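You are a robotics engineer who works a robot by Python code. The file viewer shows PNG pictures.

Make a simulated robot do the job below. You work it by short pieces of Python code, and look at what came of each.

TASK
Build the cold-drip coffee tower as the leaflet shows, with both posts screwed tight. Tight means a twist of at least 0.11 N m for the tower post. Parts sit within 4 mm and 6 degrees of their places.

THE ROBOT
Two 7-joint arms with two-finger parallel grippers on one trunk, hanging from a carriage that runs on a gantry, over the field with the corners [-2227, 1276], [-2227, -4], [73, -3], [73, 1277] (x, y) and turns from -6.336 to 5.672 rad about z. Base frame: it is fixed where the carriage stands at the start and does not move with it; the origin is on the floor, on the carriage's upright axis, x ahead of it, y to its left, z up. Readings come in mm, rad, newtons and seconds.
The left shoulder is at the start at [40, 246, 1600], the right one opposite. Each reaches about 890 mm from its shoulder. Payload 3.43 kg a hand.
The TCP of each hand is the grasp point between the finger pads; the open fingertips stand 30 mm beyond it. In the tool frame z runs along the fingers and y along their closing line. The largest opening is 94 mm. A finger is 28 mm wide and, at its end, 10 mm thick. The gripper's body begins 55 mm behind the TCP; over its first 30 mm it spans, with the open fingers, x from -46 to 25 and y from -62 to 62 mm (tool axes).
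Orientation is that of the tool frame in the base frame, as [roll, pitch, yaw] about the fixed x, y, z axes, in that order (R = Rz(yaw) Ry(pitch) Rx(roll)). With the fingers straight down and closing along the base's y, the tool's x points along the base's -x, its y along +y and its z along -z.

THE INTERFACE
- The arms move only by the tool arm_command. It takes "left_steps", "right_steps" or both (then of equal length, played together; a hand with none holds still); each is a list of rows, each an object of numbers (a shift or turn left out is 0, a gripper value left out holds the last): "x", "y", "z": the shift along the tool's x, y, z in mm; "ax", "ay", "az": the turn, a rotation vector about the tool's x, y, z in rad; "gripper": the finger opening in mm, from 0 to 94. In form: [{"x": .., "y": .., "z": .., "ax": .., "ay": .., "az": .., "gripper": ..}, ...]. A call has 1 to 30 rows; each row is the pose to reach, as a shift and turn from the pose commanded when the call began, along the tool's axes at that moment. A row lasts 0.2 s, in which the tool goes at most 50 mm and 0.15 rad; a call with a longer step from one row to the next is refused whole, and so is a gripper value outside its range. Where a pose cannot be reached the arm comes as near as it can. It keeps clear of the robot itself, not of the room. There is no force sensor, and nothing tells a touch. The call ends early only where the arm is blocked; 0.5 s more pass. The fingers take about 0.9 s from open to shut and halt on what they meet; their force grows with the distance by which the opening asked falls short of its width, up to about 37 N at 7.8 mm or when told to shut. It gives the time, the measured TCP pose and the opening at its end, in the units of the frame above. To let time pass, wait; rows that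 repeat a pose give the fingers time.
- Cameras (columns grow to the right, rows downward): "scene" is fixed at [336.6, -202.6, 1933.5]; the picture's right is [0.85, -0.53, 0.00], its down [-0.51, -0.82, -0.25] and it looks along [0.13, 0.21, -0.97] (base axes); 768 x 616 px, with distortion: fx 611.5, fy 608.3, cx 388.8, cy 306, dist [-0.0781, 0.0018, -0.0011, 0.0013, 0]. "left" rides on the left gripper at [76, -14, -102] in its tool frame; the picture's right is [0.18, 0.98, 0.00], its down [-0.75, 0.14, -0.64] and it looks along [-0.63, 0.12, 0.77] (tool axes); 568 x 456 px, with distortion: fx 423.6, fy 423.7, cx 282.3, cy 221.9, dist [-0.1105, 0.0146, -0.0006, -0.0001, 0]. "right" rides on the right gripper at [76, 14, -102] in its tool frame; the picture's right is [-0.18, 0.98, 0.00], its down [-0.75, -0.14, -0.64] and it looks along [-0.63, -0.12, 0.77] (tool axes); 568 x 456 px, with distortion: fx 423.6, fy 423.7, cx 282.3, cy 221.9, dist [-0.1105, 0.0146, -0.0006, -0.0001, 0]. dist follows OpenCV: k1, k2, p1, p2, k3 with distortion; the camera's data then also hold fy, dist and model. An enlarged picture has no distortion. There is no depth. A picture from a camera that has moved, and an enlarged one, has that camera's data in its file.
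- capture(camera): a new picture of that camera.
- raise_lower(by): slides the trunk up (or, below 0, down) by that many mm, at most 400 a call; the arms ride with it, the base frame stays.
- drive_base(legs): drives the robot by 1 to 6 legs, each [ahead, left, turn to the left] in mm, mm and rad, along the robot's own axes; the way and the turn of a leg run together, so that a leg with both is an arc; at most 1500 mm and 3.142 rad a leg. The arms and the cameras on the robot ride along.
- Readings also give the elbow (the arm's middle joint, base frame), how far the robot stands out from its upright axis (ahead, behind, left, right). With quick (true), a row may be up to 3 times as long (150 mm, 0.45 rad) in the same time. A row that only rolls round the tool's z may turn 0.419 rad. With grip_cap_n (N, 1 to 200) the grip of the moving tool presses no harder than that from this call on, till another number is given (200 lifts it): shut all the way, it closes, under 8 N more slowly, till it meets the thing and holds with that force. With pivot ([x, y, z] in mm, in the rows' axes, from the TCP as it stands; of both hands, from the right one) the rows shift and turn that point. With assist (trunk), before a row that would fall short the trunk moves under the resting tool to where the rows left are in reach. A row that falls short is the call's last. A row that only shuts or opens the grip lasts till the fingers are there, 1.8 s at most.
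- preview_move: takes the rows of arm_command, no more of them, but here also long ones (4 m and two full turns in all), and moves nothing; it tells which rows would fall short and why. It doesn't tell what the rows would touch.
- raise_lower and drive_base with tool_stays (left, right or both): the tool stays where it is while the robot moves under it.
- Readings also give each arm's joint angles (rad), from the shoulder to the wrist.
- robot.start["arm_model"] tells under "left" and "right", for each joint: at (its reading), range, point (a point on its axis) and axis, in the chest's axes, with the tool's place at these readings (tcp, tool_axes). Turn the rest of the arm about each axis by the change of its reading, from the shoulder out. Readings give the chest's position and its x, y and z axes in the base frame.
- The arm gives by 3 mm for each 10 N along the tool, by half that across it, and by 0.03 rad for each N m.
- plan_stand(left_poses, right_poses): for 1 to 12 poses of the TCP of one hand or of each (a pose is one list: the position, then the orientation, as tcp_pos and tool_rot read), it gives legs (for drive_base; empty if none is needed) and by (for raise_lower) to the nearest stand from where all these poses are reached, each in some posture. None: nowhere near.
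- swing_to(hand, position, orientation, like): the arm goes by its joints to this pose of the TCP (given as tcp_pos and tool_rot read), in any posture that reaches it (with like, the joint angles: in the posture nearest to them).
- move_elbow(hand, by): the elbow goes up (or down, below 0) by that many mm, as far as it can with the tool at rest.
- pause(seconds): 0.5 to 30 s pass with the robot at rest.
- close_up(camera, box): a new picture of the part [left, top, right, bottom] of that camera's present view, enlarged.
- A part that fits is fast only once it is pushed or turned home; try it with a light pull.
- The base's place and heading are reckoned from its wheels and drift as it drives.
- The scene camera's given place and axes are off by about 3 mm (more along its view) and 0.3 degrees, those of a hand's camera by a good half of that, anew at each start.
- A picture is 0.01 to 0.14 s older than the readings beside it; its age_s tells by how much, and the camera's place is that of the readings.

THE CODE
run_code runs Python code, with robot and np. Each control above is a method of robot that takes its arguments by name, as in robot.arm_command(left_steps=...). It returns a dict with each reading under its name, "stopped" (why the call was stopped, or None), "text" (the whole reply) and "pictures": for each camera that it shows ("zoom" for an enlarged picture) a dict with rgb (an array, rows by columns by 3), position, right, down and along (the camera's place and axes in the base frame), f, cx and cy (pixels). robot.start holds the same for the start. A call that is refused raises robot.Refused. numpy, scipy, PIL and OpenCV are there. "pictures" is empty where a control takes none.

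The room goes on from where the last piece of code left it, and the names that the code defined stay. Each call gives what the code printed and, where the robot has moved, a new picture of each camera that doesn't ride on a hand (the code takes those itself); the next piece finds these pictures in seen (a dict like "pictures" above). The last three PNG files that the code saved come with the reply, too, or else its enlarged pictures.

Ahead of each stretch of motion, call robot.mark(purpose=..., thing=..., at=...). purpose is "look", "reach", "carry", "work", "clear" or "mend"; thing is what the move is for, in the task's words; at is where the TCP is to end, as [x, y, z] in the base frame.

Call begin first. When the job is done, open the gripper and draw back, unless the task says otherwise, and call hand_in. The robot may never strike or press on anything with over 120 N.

Request:
begin()

```text
The code runs in /workdir/runs/start0.
clock: 0.0
left_tcp_pos: [424.1, 260.3, 1106.7]
left_tool_rot: [-3.141, 0.001, 3.141]
left_gripper_width: 94.1
left_joint angles: [-0.021, 0.01, 0.019, 1.778, 0.056, -1.758, -0.075]
left_elbow: [65.3, 250.5, 1263.1]
right_tcp_pos: [496.5, -94.4, 1134.7]
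right_tool_rot: [-3.142, 0.0, 3.14]
right_gripper_width: 93.9
right_joint angles: [0.257, -0.089, -0.3, 1.503, -0.037, -1.775, 0.349]
right_elbow: [154.1, -210.0, 1282.4]
trunk travel left (down, up): [-753.0, 28.0]
robot x, y, heading: [0.3, -1.0, -0.004]
stands out: [546.0, 94.0, 323.0, 308.0]
chest position: [0.1, 0.8, 1600.5]
chest axes: [[1.0, 0.0, 0.0], [0.0, 1.0, 0.0], [0.0, 0.0, 1.0]]
at 0 s; pictures: scene
```

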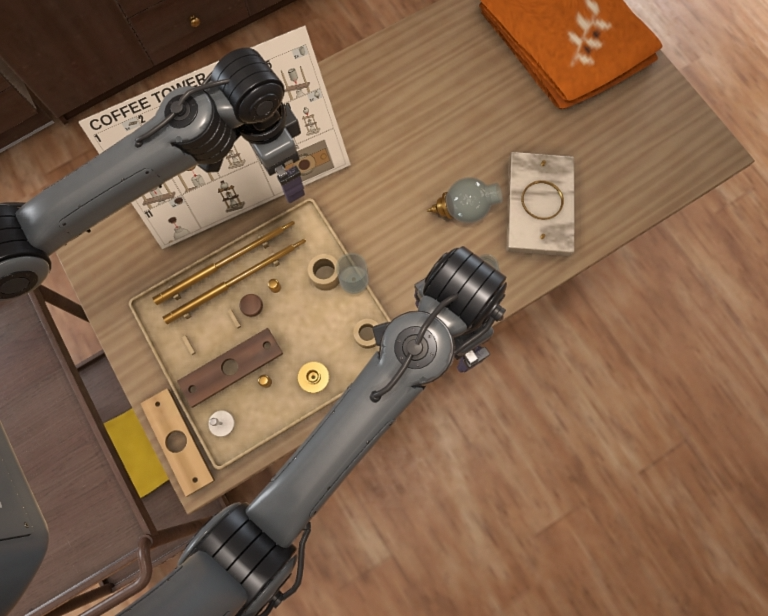

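```python
from PIL import Image
import cv2, json
print(robot.start.keys())
print(robot.start['arm_model'])
def save(p, name):
    Image.fromarray(p['rgb']).save(name)
l=robot.capture(camera='left'); r=robot.capture(camera='right')
print(l['text'])
save(l['pictures']['left'],'l0.png'); save(r['pictures']['right'],'r0.png')
z=robot.close_up(camera='scene', box=[70,20,370,260])
print(z['text'])
save(z['pictures']['zoom'],'z0.png')
print({k:v for k,v in z['pictures']['zoom'].items() if k!='rgb'})
print({k:v for k,v in l['pictures']['left'].items() if k!='rgb'})
print({k:v for k,v in robot.start['pictures']['scene'].items() if k!='rgb'})
```

```text
dict_keys(['stopped', 'text', 'clock', 'left_tcp_pos', 'left_tool_rot', 'left_gripper_width', 'left_joint angles', 'left_elbow', 'right_tcp_pos', 'right_tool_rot', 'right_gripper_width', 'right_joint angles', 'right_elbow', 'trunk travel left (down, up)', 'robot x, y, heading', 'stands out', 'chest position', 'chest axes', 'pictures', 'arm_model'])
{'left': {'at': [-0.02147, 0.00995, 0.01972, 1.77849, 0.0562, -1.75755, -0.0747], 'range': [[-1.15192, 2.96706], [-0.40143, 2.56563], [-2.56563, 2.56563], [0.03491, 2.51327], [-1.46608, 1.46608], [-2.00713, 2.00713], [-3.00197, 3.00197]], 'point': [[40.0, 173.2, 0.0], [40.0, 246.2, 0.0], [37.8, 247.2, -101.6], [64.0, 250.2, -339.3], [347.9, 255.5, -317.6], [424.5, 261.2, -303.1], [424.5, 261.2, -358.1]], 'axis': [[0.0, -1.0, 0.0], [0.9998, 0.0, -0.0214], [0.0214, -0.01, 0.9997], [0.0195, -0.9998, -0.0105], [-0.1851, -0.0139, 0.9826], [0.0747, -0.9972, 0.0], [-0.0001, 0.0, 1.0]], 'slides': [False, False, False, False, False, False, False], 'tcp': [424.5, 261.2, -493.1], 'tool_axes': [[-1.0, 0.0, -0.0001], [0.0, 1.0, 0.0], [0.0001, 0.0, -1.0]]}, 'right': {'at': [0.25709, -0.08936, -0.30037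, 1.50273, -0.03613, -1.77465, 0.34819], 'range': [[-1.15192, 2.96706], [-0.40143, 2.56563], [-2.56563, 2.56563], [0.03491, 2.51327], [-1.46608, 1.46608], [-2.00713, 2.00713], [-3.00197, 3.00197]], 'point': [[40.0, -173.2, 0.0], [40.0, -246.2, 0.0], [65.7, -237.1, -97.9], [154.5, -206.7, -317.9], [424.3, -119.6, -291.3], [496.2, -93.5, -275.5], [496.3, -93.5, -330.5]], 'axis': [[0.0, -1.0, 0.0], [-0.9671, 0.0, -0.2543], [0.2533, 0.0893, -0.9633], [0.3078, -0.9514, -0.0073], [0.1903, 0.0691, -0.9793], [0.3412, -0.94, 0.0], [0.0001, 0.0, -1.0]], 'slides': [False, False, False, False, False, False, False], 'tcp': [496.3, -93.5, -465.5], 'tool_axes': [[-1.0, 0.0, -0.0001], [0.0, 1.0, 0.0], [0.0001, 0.0, -1.0]]}}
taken
2.43 times; it has an f, cx and cy of its own
{'position': array([ 336.6, -202.6, 1933.5]), 'right': array([ 0.8481, -0.5298,  0.    ]), 'down': array([-0.5129, -0.8211, -0.2503]), 'along': array([ 0.1326,  0.2123, -0.9682]), 'f': 1482.9, 'cx': 810.8, 'cy': 726.5, 'age_s': 0.084}
{'position': array([ 349.4,  248.9, 1209.8]), 'right': array([-1.850e-01,  9.827e-01,  3.000e-04]), 'down': array([0.7534, 0.1416, 0.6422]), 'along': array([ 0.631 ,  0.119 , -0.7666]), 'f': 423.6, 'cx': 282.3, 'cy': 221.9, 'fy': 423.7, 'dist': array([-1.105e-01,  1.460e-02, -6.000e-04, -1.000e-04,  0.000e+00]), 'model': 'radial', 'age_s': 0.107}
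{'position': array([ 336.6, -202.6, 1933.5]), 'right': array([ 0.8481, -0.5298,  0.    ]), 'down': array([-0.5129, -0.8211, -0.2503]), 'along': array([ 0.1326,  0.2123, -0.9682]), 'f': 611.5, 'cx': 388.8, 'cy': 306.0, 'fy': 608.3, 'dist': array([-0.0781,  0.0018, -0.0011,  0.0013,  0.    ]), 'model': 'radial', 'age_s': 0.084}
at 0 s; pictures: l0.png, r0.png, z0.png
```

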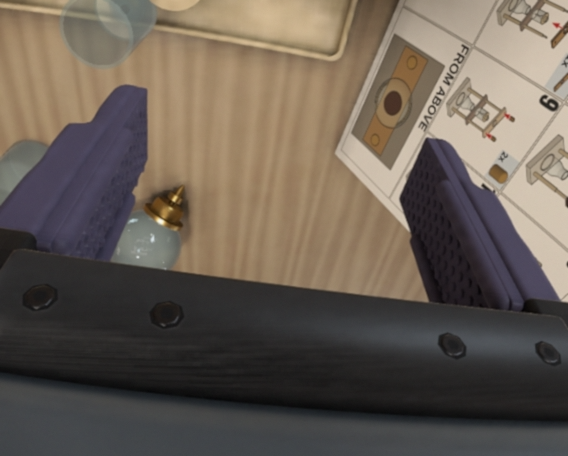

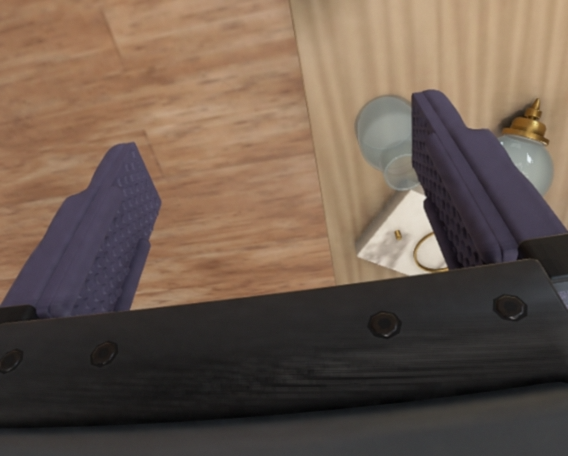

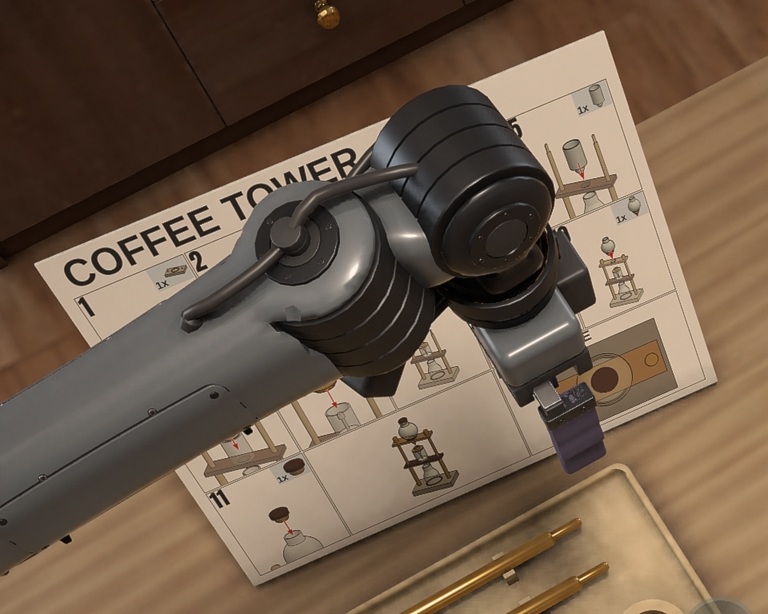

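```python
for i,b in enumerate([[120,190,400,415],[130,320,360,505],[410,130,600,285]]):
    z=robot.close_up(camera='scene', box=b)
    save(z['pictures']['zoom'],f'z{i}.png')
    print(z['text'], z['pictures']['zoom']['rgb'].shape)
```

```text
2.66 times; it has an f, cx and cy of its own (614, 768, 3)
3.21 times; it has an f, cx and cy of its own (614, 768, 3)
3.88 times; it has an f, cx and cy of its own (614, 768, 3)
at 0 s; pictures: z0.png, z1.png, z2.png
```

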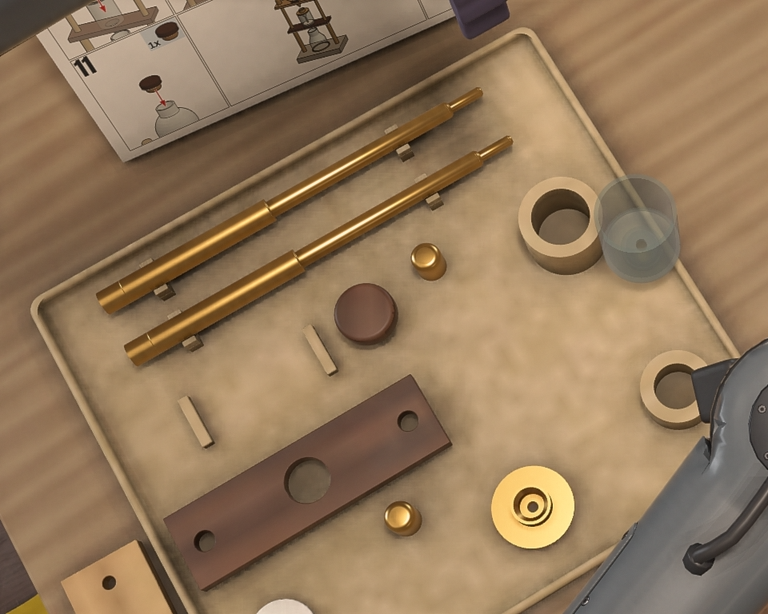

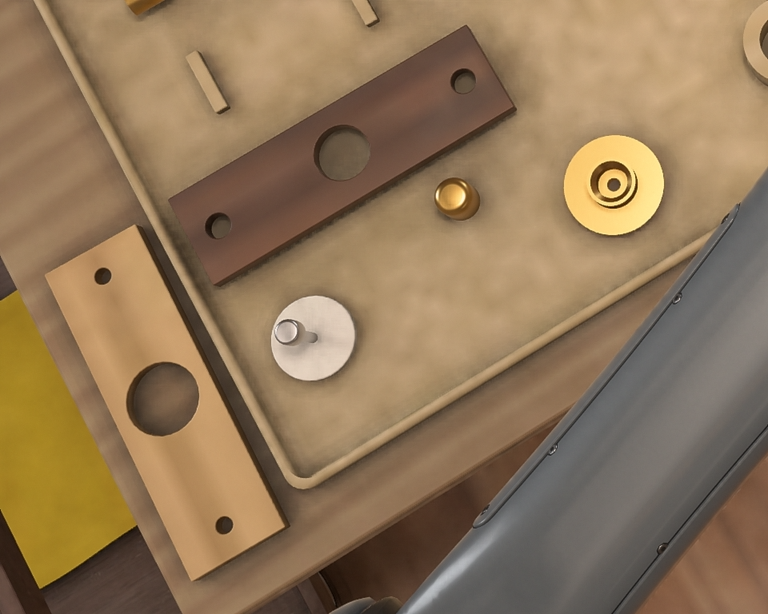

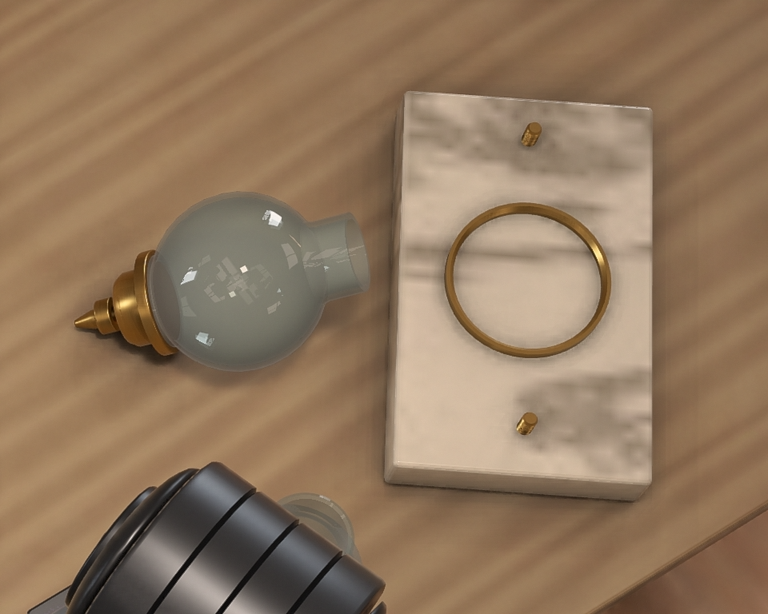

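```python
from scipy.spatial.transform import Rotation as Rot
np.set_printoptions(precision=1, suppress=True, linewidth=150)
def ray(p,u,v):
    f=p['f']; fy=p.get('fy',f)
    K=np.array([[f,0,p['cx']],[0,fy,p['cy']],[0,0,1.]])
    d=p.get('dist',None)
    if d is None: x,y=(u-p['cx'])/f,(v-p['cy'])/fy
    else: x,y=cv2.undistortPointsIter(np.array([[[u,v]]],float),K,np.array(d,float),None,None,(3,50,1e-9))[0,0]
    w=x*np.array(p['right'])+y*np.array(p['down'])+np.array(p['along'])
    return np.array(p['position'],float), w/np.linalg.norm(w)
def onz(p,u,v,z):
    o,w=ray(p,u,v); return o+w*(z-o[2])/w[2]
def proj(p,X):
    X=np.atleast_2d(np.array(X,float))-p['position']
    c=np.stack([X@p['right'],X@p['down'],X@p['along']],1)
    x,y=c[:,0]/c[:,2],c[:,1]/c[:,2]
    d=p.get('dist',None)
    if d is not None:
        r2=x*x+y*y; k=1+d[0]*r2+d[1]*r2*r2+d[4]*r2**3
        x,y=x*k+2*d[2]*x*y+d[3]*(r2+2*x*x), y*k+d[2]*(r2+2*y*y)+2*d[3]*x*y
    return np.stack([p['f']*x+p['cx'],p.get('fy',p['f'])*y+p['cy']],1).squeeze()
def tri(obs):
    A=np.zeros((3,3));b=np.zeros(3);rs=[]
    for p,u,v in obs:
        o,w=ray(p,u,v);M=np.eye(3)-np.outer(w,w);A+=M;b+=M@o;rs.append((o,M))
    X=np.linalg.solve(A,b)
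    return X,[round(float(np.linalg.norm(M@(X-o))),1) for o,M in rs]
def zoom(cam,box,name):
    z=robot.close_up(camera=cam,box=[int(b) for b in box])['pictures']['zoom']; save(z,name); return z
S0=robot.start['pictures']['scene']; L0=l['pictures']['left']; R0=r['pictures']['right']
print('tip',tri([(S0,428,210),(L0,183,184),(R0,538,97)]))
print('leaflet corner',tri([(S0,351,167),(L0,335,152)]))
print('tray corner',tri([(S0,311,199),(L0,340,57)]))
print('stud',tri([(S0,543,235),(R0,398,235)]))
zl=zoom('left',[330,0,568,240],'zl.png')
zr=zoom('right',[340,80,568,290],'zr.png')
```

```text
tip (array([668.7, 182.9, 774.5]), [2.7, 0.9, 3.5])
leaflet corner (array([592. , 356.6, 766.3]), [3.8, 3.8])
tray corner (array([482.4, 335.3, 764.8]), [0.7, 0.7])
stud (array([826.2,   6.3, 805.8]), [0.5, 0.5])
at 0 s; pictures: zl.png, zr.png
```

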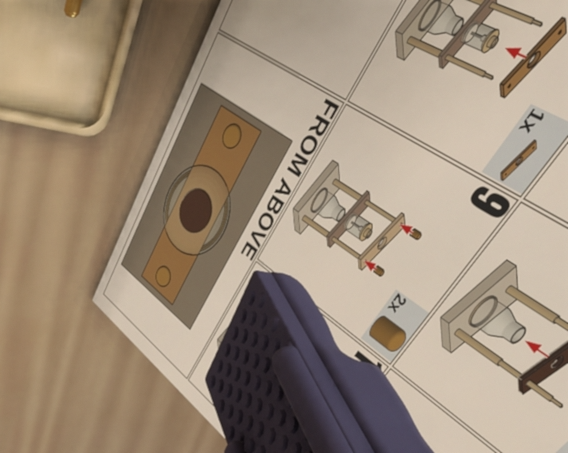

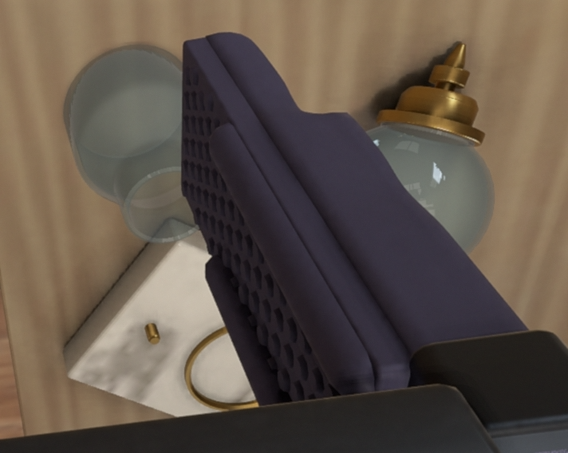

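```python
def ortho(p,z,x0,x1,y0,y1,s=1.0,grid=50):
    xs=np.arange(x0,x1,1/s); ys=np.arange(y1,y0,-1/s)
    X,Y=np.meshgrid(xs,ys)
    uv=proj(p,np.stack([X.ravel(),Y.ravel(),np.full(X.size,z)],1)).reshape(X.shape+(2,)).astype(np.float32)
    im=cv2.remap(p['rgb'],uv[...,0],uv[...,1],cv2.INTER_CUBIC).copy()
    if grid:
        for x in range(int(np.ceil(x0/grid))*grid,x1,grid):
            cv2.line(im,(int((x-x0)*s),0),(int((x-x0)*s),8),(0,255,255),1); cv2.putText(im,str(x),(int((x-x0)*s)-12,20),0,0.35,(0,255,255),1)
            for y in range(int(np.ceil(y0/grid))*grid,y1,grid):
                cv2.circle(im,(int((x-x0)*s),int((y1-y)*s)),1,(0,255,255),-1)
        for y in range(int(np.ceil(y0/grid))*grid,y1,grid):
            cv2.putText(im,str(y),(2,int((y1-y)*s)+4),0,0.35,(0,255,255),1)
    return im
Image.fromarray(ortho(S0,762,0,1300,-200,800,s=0.9,grid=100)).save('map.png')
```

```text
at 0 s; pictures: map.png
```

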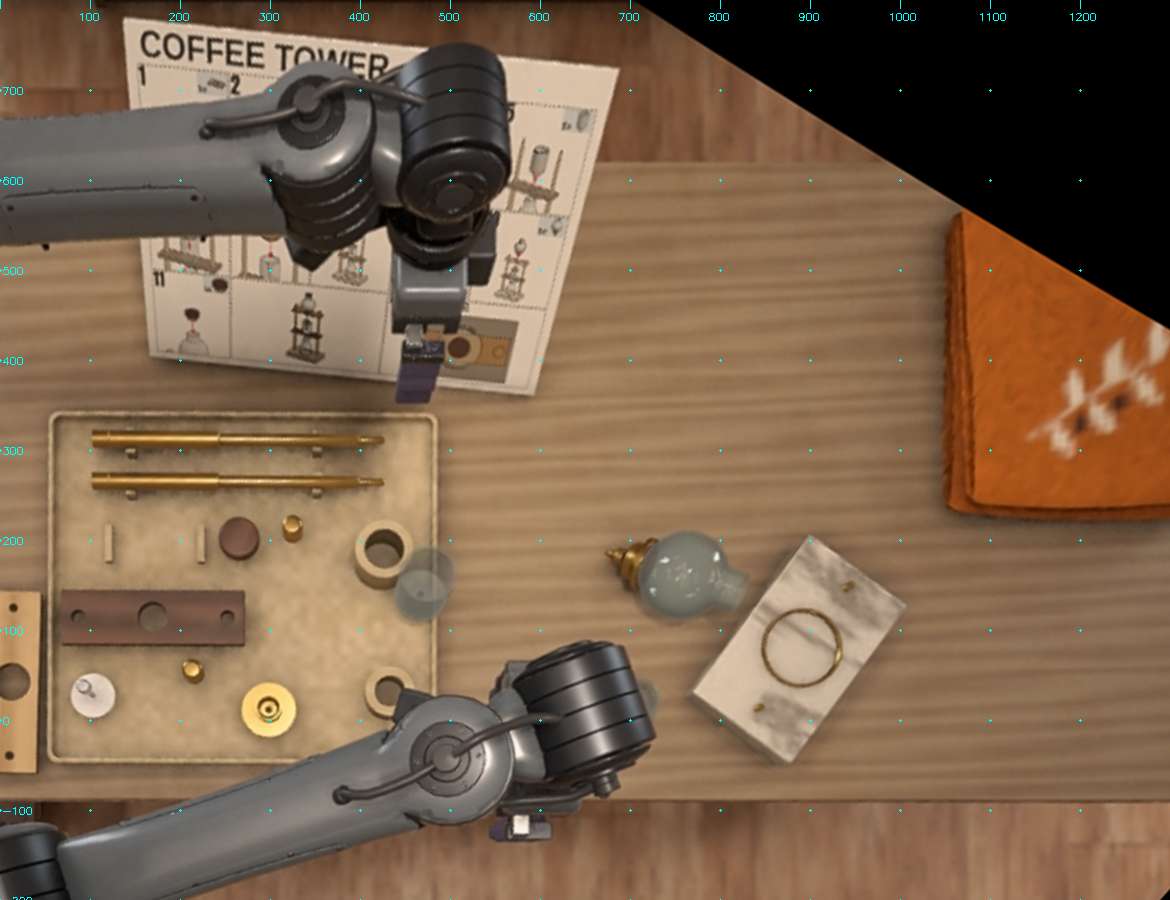

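```python
robot.mark(purpose='look', thing='leaflet', at=[494,520,1107])
res=robot.drive_base(legs=[[68,260,0]])
print(res['text'])
z=zoom('scene',[70,20,370,260],'z0.png')
```

```text
clock: 2.1
left_tcp_pos: [493.5, 517.8, 1106.8]
left_tool_rot: [-3.141, 0.001, 3.141]
left_gripper_width: 94.1
left_joint angles: [-0.021, 0.01, 0.019, 1.778, 0.056, -1.758, -0.075]
left_elbow: [131.6, 509.9, 1260.1]
right_tcp_pos: [565.7, 163.9, 1134.6]
right_tool_rot: [-3.142, 0.0, 3.14]
right_gripper_width: 93.9
right_joint angles: [0.257, -0.089, -0.3, 1.503, -0.037, -1.775, 0.349]
right_elbow: [222.0, 50.3, 1279.8]
trunk travel left (down, up): [-753.0, 28.0]
robot x, y, heading: [69.7, 254.7, -0.001]
stands out: [546.0, 94.0, 323.0, 308.0]
chest position: [68.6, 256.5, 1600.0]
chest axes: [[1.0, 0.0001, 0.0], [-0.0001, 1.0, 0.0001], [0.0, -0.0001, 1.0]]
at 2 s; pictures: scene, z0.png
```

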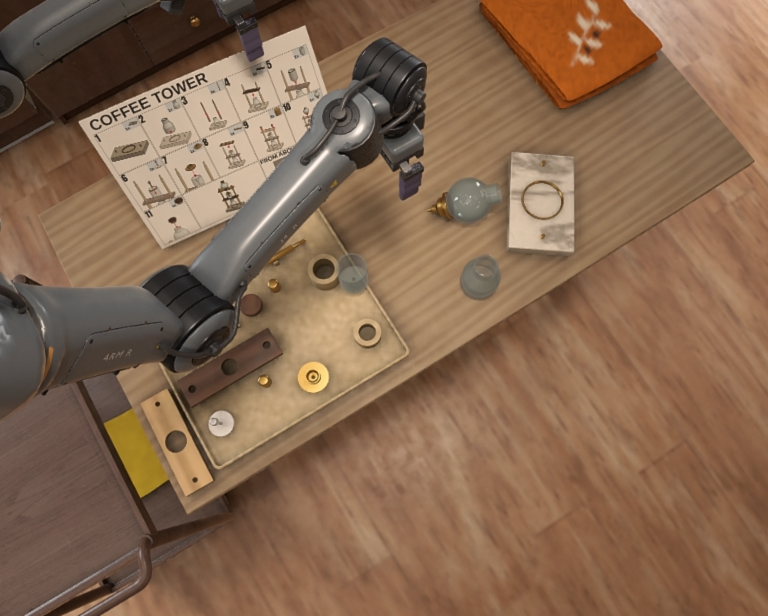

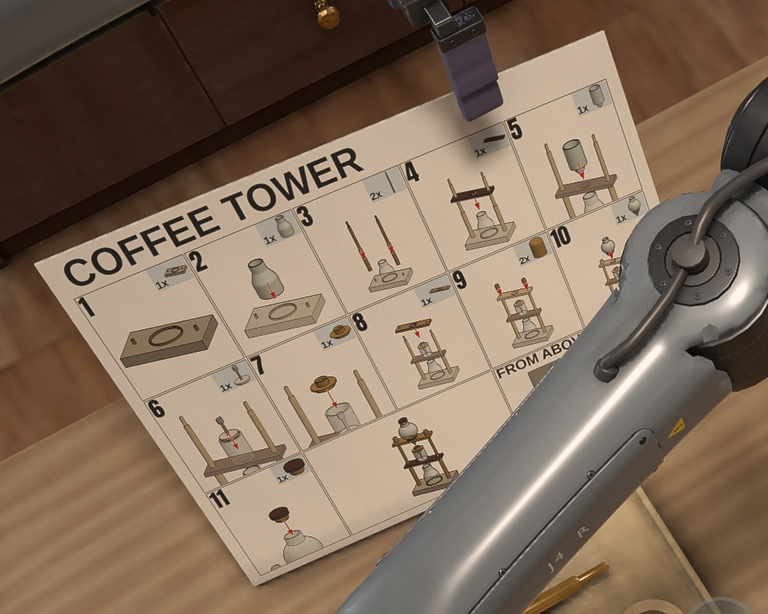

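```python
S1=seen['scene']
def rect_zoom(cam,box,quad,size,name):
    z=robot.close_up(camera=cam,box=box)['pictures']['zoom']
    return z
# leaflet plane
BL=onz(S0,163,249,762); BR=onz(S0,351,167,762); TL=onz(S0,80,121,1025); TR=onz(S0,305,27,1025)
print(BL,BR,TL,TR)
def panel(u0,u1,v0,v1,s=2200):
    P=lambda u,v: TL*(1-u)*(1-v)+TR*u*(1-v)+BL*(1-u)*v+BR*u*v
    c=proj(S1,[P(u0,v0),P(u1,v0),P(u1,v1),P(u0,v1)])
    box=[int(c[:,0].min()-2),int(c[:,1].min()-2),int(c[:,0].max()+2),int(c[:,1].max()+2)]
    z=robot.close_up(camera='scene',box=box)['pictures']['zoom']
    q=proj(z,[P(u0,v0),P(u1,v0),P(u1,v1),P(u0,v1)]).astype(np.float32)
    W,H=int((u1-u0)*s),int((v1-v0)*s*0.707)
    M=cv2.getPerspectiveTransform(q,np.float32([[0,0],[W,0],[W,H],[0,H]]))
    return cv2.warpPerspective(z['rgb'],M,(W,H),flags=cv2.INTER_CUBIC)
Image.fromarray(panel(0.0,0.42,0.1,0.72)).save('p1.png')
Image.fromarray(panel(0.38,0.8,0.1,0.72)).save('p2.png')
Image.fromarray(np.vstack([panel(0.58,1.0,0.1,0.45),panel(0.03,0.45,0.66,1.0)[:,:panel(0.58,1.0,0.1,0.45).shape[1]]])).save('p3.png')
```

```text
[167.8 403.  762. ] [590.7 355.1 762. ] [ 185.  558. 1025.] [ 607.   511.9 1025. ]
at 2 s; pictures: p1.png, p2.png, p3.png
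```

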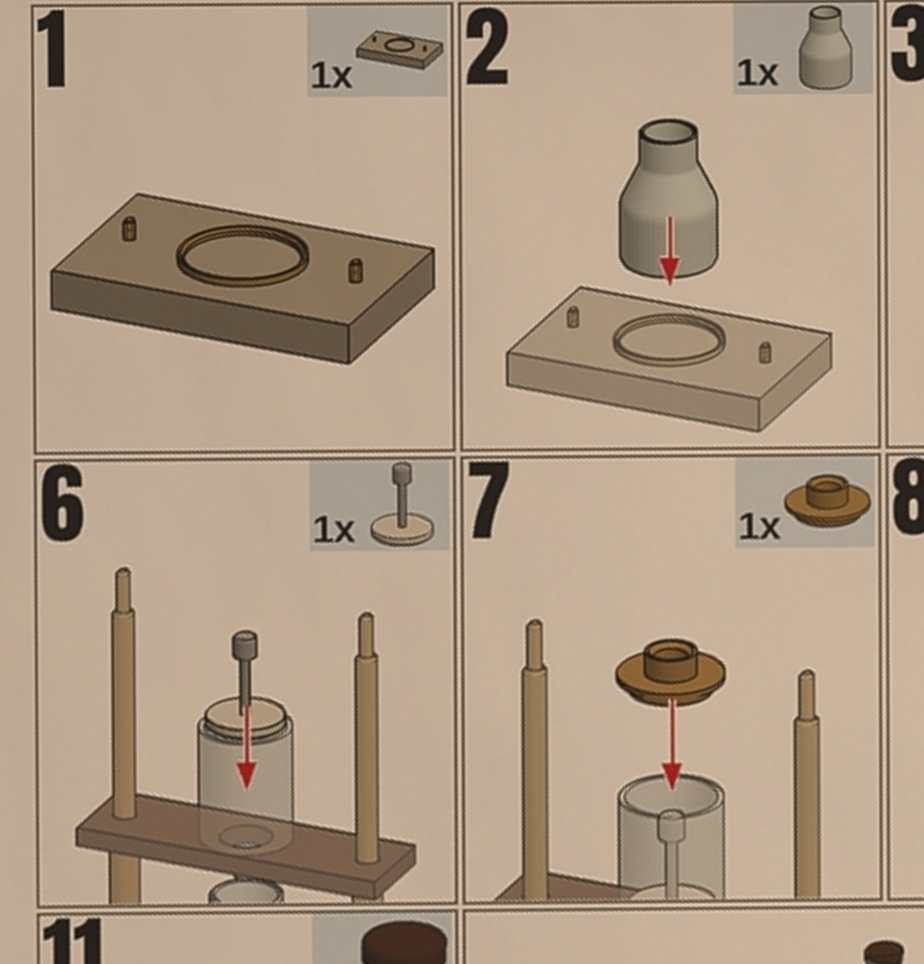

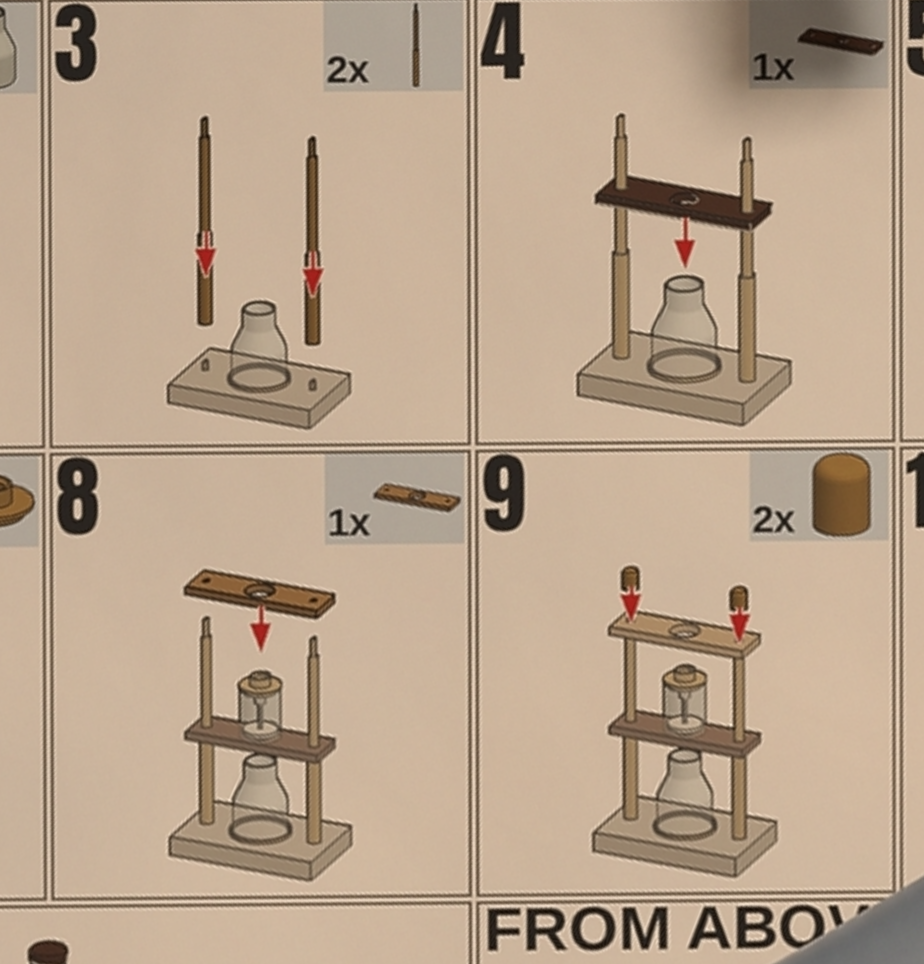

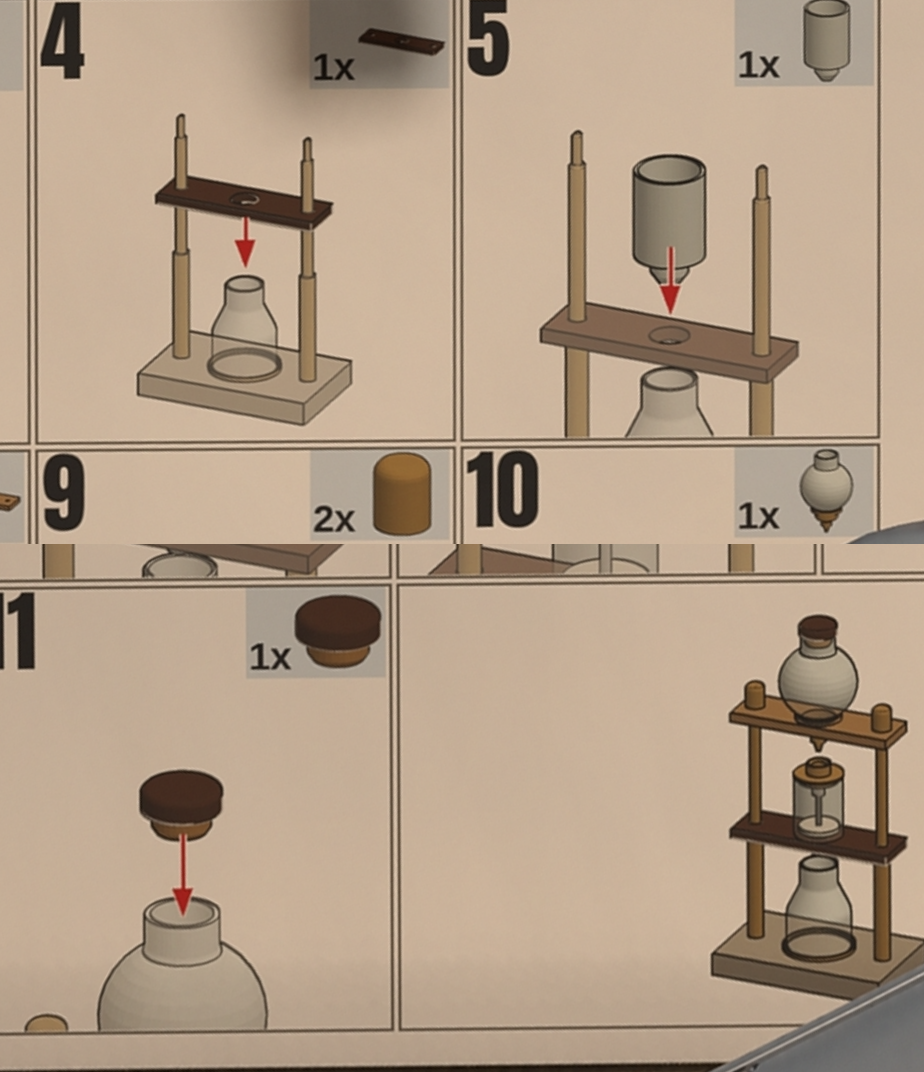

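```python
R1=robot.capture(camera='right')['pictures']['right']; save(R1,'r1.png')
L1=robot.capture(camera='left')['pictures']['left']
Zc=zoom('scene',[420,225,548,327],'zc.png')
Zg=zoom('scene',[290,240,418,352],'zg.png')
```

```text
at 2 s; pictures: r1.png, zc.png, zg.png
```

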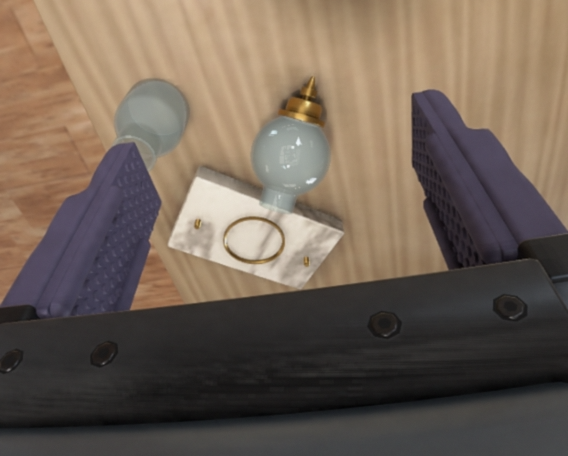

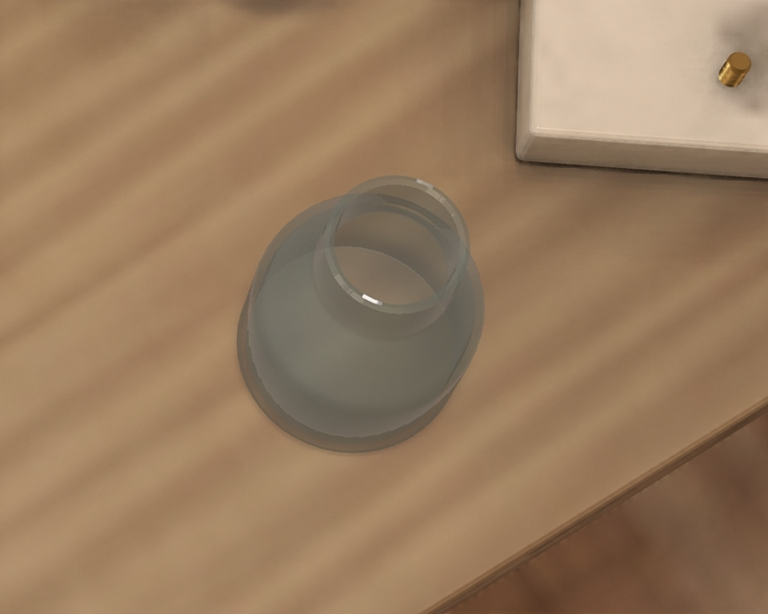

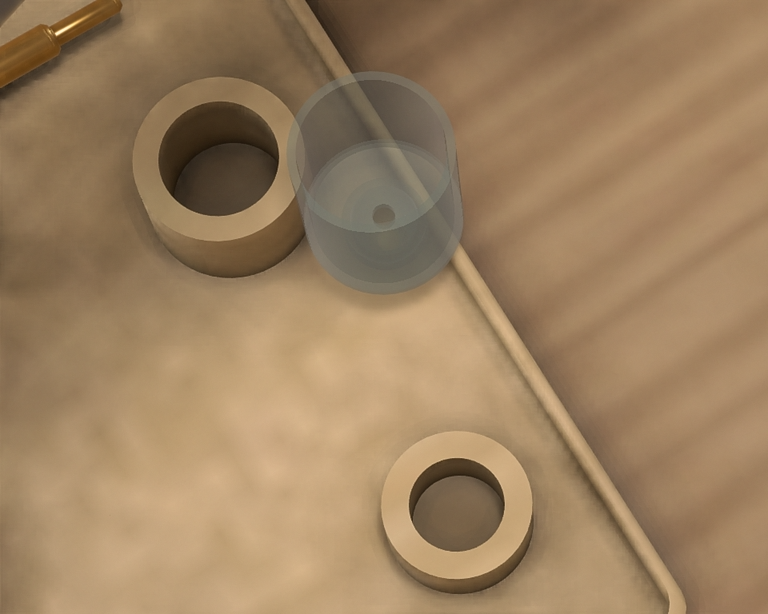

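```python
Zb=zoom('scene',[478,148,606,258],'zb.png')
Rb=zoom('right',[160,150,350,300],'rb.png')
Rg=zoom('right',[100,60,350,220],'rg.png')
```

```text
at 2 s; pictures: zb.png, rb.png, rg.png
```

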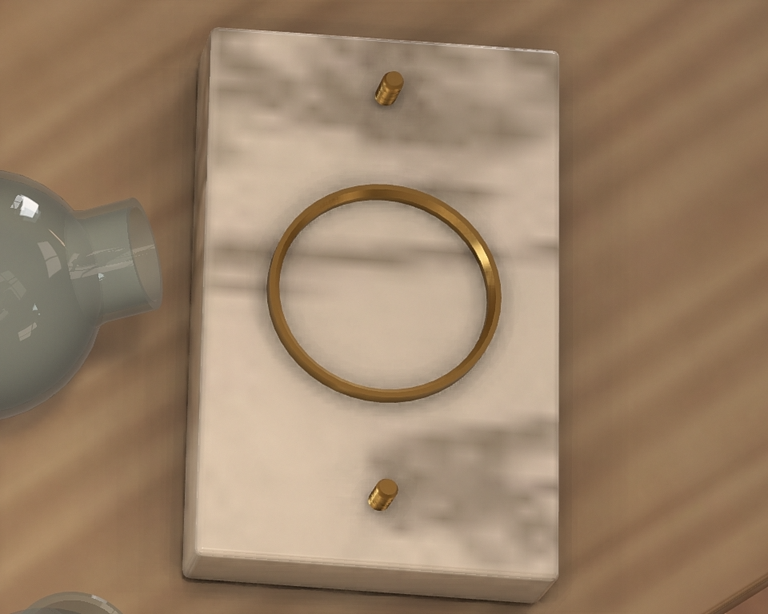

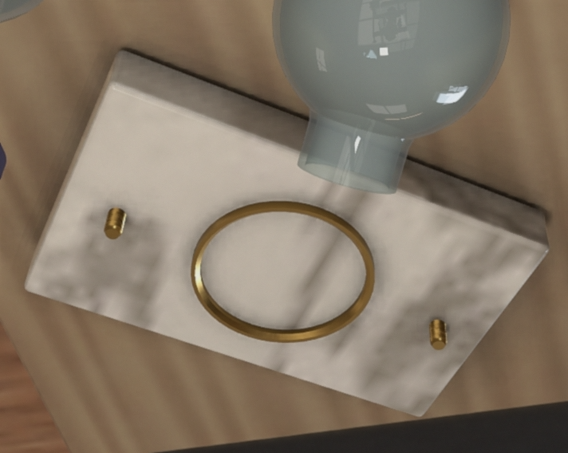

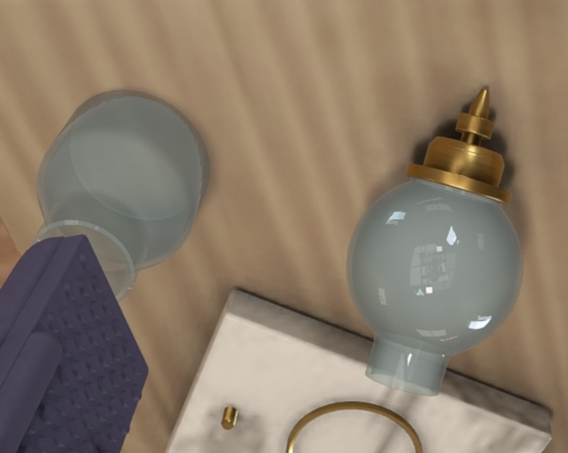

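```python
pairs={'stud1top':((388,487),(113,232)),'stud2top':((393,79),(438,343)),
 'cA_top':((198,551),(111,85)),'cA_bot':((182,578),(120,48)),'cB_top':((213,28),(549,249)),'cC_top':((559,51),(422,417)),'cD_top':((558,578),(24,288)),'ring':((384,292),(283,272))}
for k,(a,b) in pairs.items():
    print(k,tri([(Zb,*a),(Rb,*b)]))
print('stud1 R0', tri([(Zb,388,487),(zr,153,337)]), tri([(Rb,113,232),(zr,153,337)]))
print('cD R0', tri([(Zb,558,578),(zr,66,376)]), tri([(Rb,24,288),(zr,66,376)]))
print('tip', tri([(zr,463,41),(Rg,487,86)]))
for z in (790,795,800):
    print(z,[onz(Zb,*pairs[k][0],z) for k in ('cA_top','cB_top','cC_top','cD_top','ring')])
```

```text
stud1top (array([818.4,   2.2, 822. ]), [1.7, 1.7])
stud2top (array([915. , 131.8, 819.4]), [1.3, 1.3])
cA_top (array([752. ,  20.8, 809.6]), [1.7, 1.7])
cA_bot (array([751. ,  20.7, 782.9]), [1.7, 1.7])
cB_top (array([878.3, 189.4, 804.3]), [1.0, 1.0])
cC_top (array([982.8, 113.4, 804.1]), [0.7, 0.7])
cD_top (array([855.4, -55.6, 808. ]), [2.0, 2.0])
ring (array([867.2,  66.9, 808.6]), [1.9, 1.9])
stud1 R0 (array([825.1,   5.3, 810.4]), [0.0, 0.0]) (array([814.3,   2.7, 823.1]), [1.0, 1.0])
cD R0 (array([860.6, -53.8, 801. ]), [0.1, 0.1]) (array([850.8, -54.5, 810.8]), [0.1, 0.1])
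tip (array([660.2, 179. , 784.1]), [0.2, 0.2])
790 [array([760.9,  25.5, 790. ]), array([885.9, 195.3, 790. ]), array([991.5, 118. , 790. ]), array([865.7, -52.2, 790. ]), array([877.7,  72.6, 790. ])]
795 [array([759. ,  24.5, 795. ]), array([883.5, 193.5, 795. ]), array([988.6, 116.6, 795. ]), array([863.4, -52.9, 795. ]), array([875.3,  71.4, 795. ])]
800 [array([757.2,  23.5, 800. ]), array([881.1, 191.8, 800. ]), array([985.7, 115.2, 800. ]), array([861.1, -53.5, 800. ]), array([872.9,  70.2, 800. ])]
at 2 s; pictures: none, as the robot has not moved
```

```python
from scipy.optimize import least_squares
AM=robot.start['arm_model']
def rotv(v): return Rot.from_rotvec(v).as_matrix()
def Rz(a): return rotv([0,0,a])
def fk(hand,q,allp=False):
    m=AM[hand]; R=np.eye(3); t=np.zeros(3); pts=[];axs=[]
    for i in range(7):
        p=np.array(m['point'][i]); a=np.array(m['axis'][i]); a=a/np.linalg.norm(a)
        pts.append(R@p+t); axs.append(R@a)
        Ri=rotv(a*(q[i]-m['at'][i])); t=t+R@(p-Ri@p); R=R@Ri
    tcp=R@np.array(m['tcp'])+t; Rt=R@np.array(m['tool_axes']).T
    return (tcp,Rt,np.array(pts),np.array(axs)) if allp else (tcp,Rt)
def ik(hand,P,R,stand,q0=None,w=0.02,qref=None):
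    # stand: x,y,z,heading
    Rc=Rz(stand[3]); Pl=Rc.T@(np.array(P,float)-stand[:3]); Rl=Rc.T@R
    rg=np.array(AM[hand]['range']); q=np.array(AM[hand]['at'] if q0 is None else q0,float).copy()
    qref=q.copy() if qref is None else qref
    for it in range(120):
        p,Rt,pts,axs=fk(hand,q,True)
        e=np.r_[(Pl-p)/300,Rot.from_matrix(Rl@Rt.T).as_rotvec()]
        if np.linalg.norm(e)<1e-4: break
        J=np.vstack([np.cross(axs,p-pts).T/300,axs.T])
        free=np.ones(7)
        for _ in range(3):
            Jf=J*free; dq=Jf.T@np.linalg.solve(Jf@Jf.T+1e-3*np.eye(6),e)
            bad=((q<=rg[:,0]+0.051)&(dq<0))|((q>=rg[:,1]-0.051)&(dq>0))
            if not bad.any(): break
            free[bad]=0
        n=np.abs(dq).max(); dq*=min(1,0.3/max(n,1e-9))
        q=np.clip(q+dq,rg[:,0]+0.05,rg[:,1]-0.05)
    p,Rt,pts,axs=fk(hand,q,True)
    err=np.linalg.norm(Pl-p)+300*np.linalg.norm(Rot.from_matrix(Rl@Rt.T).as_rotvec())
    return q,err,(Rc@pts.T).T+stand[:3]
def Rtool(z,x):
    z=np.array(z,float);z/=np.linalg.norm(z);x=np.array(x,float);x=x-z*(x@z);x/=np.linalg.norm(x)
    return np.stack([x,np.cross(z,x),z],1)
def dirv(deg): return np.array([np.cos(np.radians(deg)),np.sin(np.radians(deg)),0])
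def Rdown(camdeg): return Rtool([0,0,-1],dirv(camdeg))   # camera side toward camdeg
UP=np.array([0,0,1.])
def ikbest(hand,P,R,stand,n=6):
    rg=np.array(AM[hand]['range']); rs=np.random.RandomState(0); best=None
    for k in range(n):
        q0=None if k==0 else rg[:,0]+(rg[:,1]-rg[:,0])*(0.2+0.6*rs.rand(7))
        q,e,pts=ik(hand,P,R,stand,q0)
        if best is None or e<best[1]-0.5: best=(q,e,pts)
        if e<1: break
    return best
poses={'carafe':([670,20,880],Rdown(170)),'carafe_set':([875,72,910],Rdown(160)),
'postA':([250,265,790],Rdown(0)),'postB':([250,310,790],Rdown(0)),
'side1':([826,7,950],Rtool(dirv(-30),UP)),'side2':([925,138,950],Rtool(dirv(-15),UP)),
'top1':([826,7,1090],Rdown(150)),'top2':([925,138,1090],Rdown(150)),
'dark':([170,110,800],Rdown(180)),'light':([15,40,790],Rdown(90)),'filter':([103,28,830],Rdown(90)),
'glass':([462,135,850],Rdown(90)),'lidset':([875,72,1040],Rdown(142)),'darkset':([875,72,960],Rdown(232)),'stop':([875,72,1230],Rdown(142)),'globe':([805,152,825],Rdown(168)),'globeset':([875,72,1185],Rtool(dirv(-37),-UP))}
import time
t=time.time()
for st in ([70,260,1300,-1.4],[70,300,1300,-1.57],[70,200,1300,-1.2]):
    st=np.array(st); print(st)
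    for k,(P,R) in poses.items():
        q,e,pts=ikbest('left',P,R,st,3); print('  ',k,round(e,1),np.round(q,2).tolist(),pts[3])
print(time.time()-t)
```

```text
[  70.   260.  1300.    -1.4]
   carafe 0.0 [0.02, 0.2, 0.63, 1.79, 0.4, -1.95, 0.21] [408.7 244.  972.3]
   carafe_set 0.0 [0.34, 0.57, 0.9, 1.15, 0.24, -1.8, -0.2] [ 537.8  189.9 1049.5]
   postA 0.0 [0.2, 0.99, -1.94, 2.35, 0.49, -1.32, -0.45] [ 587.2  278.3 1090.8]
   postB 0.0 [-0.54, 0.86, -1.42, 2.3, 1.21, -1.11, -1.45] [ 530.7  422.8 1087. ]
   side1 0.0 [-0.19, 0.11, 0.75, 1.67, 0.14, -0.06, -2.94] [368.4 313.8 967.3]
   side2 0.0 [-0.67, 1.32, -0.45, 1.36, 1.14, -0.89, -1.57] [ 633.5  354.4 1207.1]
   top1 106.3 [1.41, 1.1, -2.52, 0.08, 1.42, 1.96, -1.91] [ 636.5  150.9 1247.4]
   top2 0.0 [-1.1, 2.23, -1.37, 0.79, 1.35, 0.61, -2.43] [ 629.4  146.  1377.8]
   dark 0.0 [-0.17, 0.51, -1.15, 2.18, 0.54, -1.66, 2.06] [451.3 324.3 992.6]
   light 0.0 [-0.01, 0.05, -1.14, 1.76, 0.1, -1.71, 0.87] [309.6 249.9 960.2]
   filter 0.0 [-0.12, 0.17, -0.92, 2.02, 0.02, -1.82, 0.73] [347.4 289.4 962.1]
   glass 0.0 [-0.53, -0.33, 0.54, 2.37, 0.07, -1.75, -0.87] [ 201.2  384.3 1005.2]
   lidset 0.0 [-1.1, 2.46, -1.15, 1.17, 1.0, 0.61, -2.78] [ 589.2   81.4 1400.9]
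   darkset 0.0 [0.35, 0.6, 0.91, 1.24, 0.15, -1.92, 1.13] [ 545.7  189.7 1056.7]
   stop 180.0 [0.78, 0.85, 0.77, 1.15, -0.23, -1.96, -0.17] [ 612.1  149.  1168.9]
   globe 0.0 [0.11, 0.31, 1.07, 1.4, 0.33, -1.73, -0.23] [456.7 236.4 989.9]
   globeset 0.0 [1.82, 0.42, 2.24, 1.93, -1.22, -1.5, -1.14] [ 527.7   -0.8 1355.3]
[  70.   300.  1300.    -1.6]
   carafe 0.0 [-0.02, 0.21, 0.8, 1.78, 0.44, -1.96, 0.18] [409.9 244.1 973.4]
   carafe_set 0.0 [0.23, 0.63, 1.09, 1.13, 0.3, -1.8, -0.25] [ 537.6  187.9 1052.1]
   postA 0.0 [0.0, 1.02, -1.68, 2.35, 0.36, -1.32, -0.29] [ 589.   262.9 1096.8]
   postB 0.0 [-0.24, 0.85, -1.74, 2.3, 1.33, -1.19, -1.2] [ 550.9  324.8 1062.4]
   side1 0.0 [-0.2, 0.07, 0.94, 1.67, 0.12, -0.06, -2.94] [365.1 309.4 967. ]
   side2 0.0 [-0.98, 1.49, -0.49, 1.37, 1.06, -1.19, -1.13] [ 652.8  279.3 1254.2]
   top1 0.0 [-0.92, 2.52, -1.24, 1.32, 0.95, 0.68, -2.6] [ 538.9   50.3 1448.7]
   top2 0.0 [-0.8, 2.11, -1.46, 0.9, 1.12, 0.78, -2.62] [ 622.4  151.8 1401.2]
   dark 0.0 [-0.23, 0.49, -1.0, 2.18, 0.63, -1.66, 2.01] [453.6 315.9 993.8]
   light 0.0 [-0.01, 0.06, -1.0, 1.77, 0.17, -1.71, 0.83] [310.9 247.  960.1]
   filter 0.0 [-0.14, 0.17, -0.77, 2.03, 0.1, -1.82, 0.69] [352.1 284.8 962.6]
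   glass 0.0 [-0.51, -0.35, 0.62, 2.36, 0.24, -1.76, -0.94] [ 216.7  397.3 1005. ]
   lidset 0.0 [-1.09, 2.3, -1.3, 1.12, 1.11, 0.55, -2.71] [ 588.2   75.  1386.4]
   darkset 0.0 [0.25, 0.65, 1.14, 1.23, 0.07, -1.91, 1.18] [ 543.4  185.8 1058. ]
   stop 0.0 [-0.66, 2.36, -1.58, 0.91, 1.42, 0.89, -2.44] [ 577.8  126.9 1471.9]
   globe 0.0 [0.05, 0.34, 1.24, 1.38, 0.39, -1.73, -0.29] [457.5 234.4 991.6]
   globeset 0.0 [1.81, 0.62, 2.2, 1.9, -1.38, -1.5, -0.98] [ 532.5    1.2 1343.2]
[  70.   200.  1300.    -1.2]
   carafe 0.0 [0.06, 0.17, 0.48, 1.8, 0.34, -1.95, 0.21] [399.  233.7 971.1]
   carafe_set 0.0 [0.44, 0.5, 0.72, 1.14, 0.19, -1.8, -0.18] [ 534.5  182.8 1050.4]
   postA 0.0 [-0.45, 0.91, -1.43, 2.33, 1.07, -1.18, -1.5] [ 511.1  432.8 1089.9]
   postB 0.0 [-0.96, 0.84, -0.97, 2.32, 0.92, -0.99, -1.63] [ 462.8  515.  1143.9]
   side1 0.0 [-0.17, 0.13, 0.6, 1.67, 0.09, -0.05, -2.94] [360.2 302.6 966.8]
   side2 0.0 [-0.09, 0.2, 0.88, 1.49, 0.06, -0.03, -2.95] [395.5 293.1 972.3]
   top1 113.0 [1.44, 0.93, -2.52, 0.08, 1.42, 1.96, -1.94] [ 633.8  149.3 1246.3]
   top2 52.7 [0.63, 0.77, 0.71, 1.08, 0.1, -1.96, -0.42] [ 603.8  199.1 1130. ]
   dark 0.0 [-0.11, 0.57, -1.32, 2.21, 0.41, -1.64, 2.15] [450.  332.3 998.7]
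   light 0.0 [-0.02, 0.08, -1.32, 1.79, -0.01, -1.71, 0.96] [310.  249.8 959.9]
   filter 0.0 [-0.13, 0.2, -1.07, 2.05, -0.09, -1.81, 0.8] [341.7 294.7 963.7]
   glass 0.0 [-0.55, -0.31, 0.45, 2.37, -0.02, -1.75, -0.9] [ 176.9  356.5 1006.7]
   lidset 20.2 [-1.05, 2.52, -0.88, 1.13, 0.77, 0.79, -2.95] [ 602.4  111.5 1413.3]
   darkset 0.0 [0.45, 0.55, 0.65, 1.21, 0.33, -1.92, 0.98] [ 546.6  187.2 1060.4]
   stop 69.1 [1.74, 0.97, 0.21, 0.08, -1.13, -1.96, 0.69] [ 642.6  188.6 1360.7]
   globe 0.0 [0.17, 0.29, 0.9, 1.39, 0.27, -1.73, -0.21] [453.4 227.3 990.7]
   globeset 0.0 [1.8, 0.29, 2.3, 1.9, -1.38, -1.53, -1.01] [ 538.8    1.8 1351.1]
4.65253210067749
at 2 s; pictures: none, as the robot has not moved
```

```python
def ikn(hand,P,R,stand,q0=None,iters=25):
    # IK with null-space pull to mid range
    rg=np.array(AM[hand]['range']); mid=rg.mean(1); half=(rg[:,1]-rg[:,0])/2
    q,e,pts=ik(hand,P,R,stand,q0)
    for _ in range(iters):
        if e>1: break
        p,Rt,pt,axs=fk(hand,q,True); J=np.vstack([np.cross(axs,p-pt).T/300,axs.T])
        N=np.linalg.svd(J)[2][-1]; s=(q-mid)/half; g=(s**5/half)@N
        if abs(g)<0.01: break
        q2,e2,pts2=ik(hand,P,R,stand,q-N*np.clip(g*0.3,-0.1,0.1))
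        if e2>1: break
        q,e,pts=q2,e2,pts2
    return q,e,pts
def margin(hand,q,n=6):
    rg=np.array(AM[hand]['range']); return np.minimum(q-rg[:,0],rg[:,1]-q)[:n].min()
for st in ([70,260,-1.4],[70,330,-1.4],[70,300,-1.1]):
    print(st)
    for k,(P,R) in poses.items():
        s=''
        for z in (1300,1350,1400,1450,1500,1550,1600):
            q,e,pts=ikn('left',P,R,np.array([st[0],st[1],z,st[2]]),iters=10)
            s+=f' {margin("left",q):5.2f}' if e<1 else '   -  '
        print(f'{k:11s}',s)
```

```text
[70, 260, -1.4]
carafe        0.06  0.19  0.33  0.47  0.46  0.50  0.59
carafe_set    0.20  0.34  0.49  0.59   -     -     -  
postA         0.17  0.33  0.50  0.54  0.58  0.64  0.72
postB         0.21  0.36  0.49  0.46  0.50  0.57  0.66
side1          -     -     -     -    0.21   -     -  
side2         0.32  0.38  0.34  0.36  0.36   -     -  
top1           -     -     -    0.09  0.21  0.35  0.50
top2           -     -    0.10  0.21  0.34  0.49  0.41
dark          0.33  0.49  0.63  0.45  0.35  0.28  0.21
light         0.29  0.43  0.40  0.34  0.26  0.14   -  
filter        0.19  0.33  0.47  0.52  0.46  0.39  0.29
glass         0.15  0.13  0.05  0.12  0.24  0.33  0.39
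lidset         -     -    0.13  0.26  0.39  0.55  0.45
darkset       0.09  0.20  0.36  0.54  0.49   -     -  
stop           -     -     -     -     -     -    0.16
globe         0.27  0.42  0.57  0.74  0.43   -     -  
globeset      0.38  0.50  0.50  0.49  0.49  0.52  0.55
[70, 330, -1.4]
carafe        0.09  0.23  0.37  0.52  0.53  0.58   -  
carafe_set    0.27  0.41  0.59   -     -     -     -  
postA         0.19  0.34  0.51  0.66  0.70  0.76  0.70
postB         0.16  0.33  0.50  0.58  0.63  0.68  0.72
side1          -     -    0.34  0.23  0.13   -     -  
side2         0.44  0.38  0.26  0.37   -     -     -  
top1           -     -    0.05  0.17  0.29  0.44  0.61
top2           -    0.05  0.15  0.27  0.40  0.50   -  
dark          0.28  0.43  0.52  0.38  0.29  0.23  0.17
light         0.31  0.32  0.29  0.23  0.15   -     -  
filter        0.18  0.32  0.44  0.40  0.35  0.29  0.18
glass         0.18  0.24  0.21  0.24  0.31  0.37  0.43
lidset         -    0.08  0.20  0.32  0.47  0.49   -  
darkset       0.15  0.28  0.46  0.48   -     -     -  
stop           -     -     -     -     -    0.11  0.22
globe         0.30  0.45  0.61  0.68   -     -     -  
globeset      0.47  0.47  0.48  0.50  0.52  0.55  0.58
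[70, 300, -1.1]
carafe        0.14  0.27  0.42  0.48  0.48  0.33   -  
carafe_set    0.38  0.50   -     -     -     -     -  
postA         0.23  0.38  0.54  0.72  0.83  0.81  0.70
postB         0.18  0.34  0.51  0.67  0.72  0.78  0.74
side1          -     -    0.31  0.32   -     -     -  
side2         0.38  0.33  0.28  0.19   -     -     -  
top1           -    0.05  0.15  0.27  0.40  0.50   -  
top2          0.05  0.14  0.24  0.37  0.39   -     -  
dark          0.27  0.41  0.52  0.40  0.31  0.23  0.14
light         0.26  0.25  0.22  0.16  0.06   -     -  
filter        0.19  0.33  0.37  0.34  0.28  0.20   -  
glass         0.15  0.29  0.36  0.39  0.43  0.46  0.48
lidset        0.07  0.17  0.29  0.43  0.37   -     -  
darkset       0.26  0.42  0.41   -     -     -     -  
stop           -     -     -     -    0.09  0.20  0.32
globe         0.35  0.50  0.67  0.37   -     -     -  
globeset      0.30  0.34  0.40  0.42  0.46  0.50  0.54
at 2 s; pictures: none, as the robot has not moved
```

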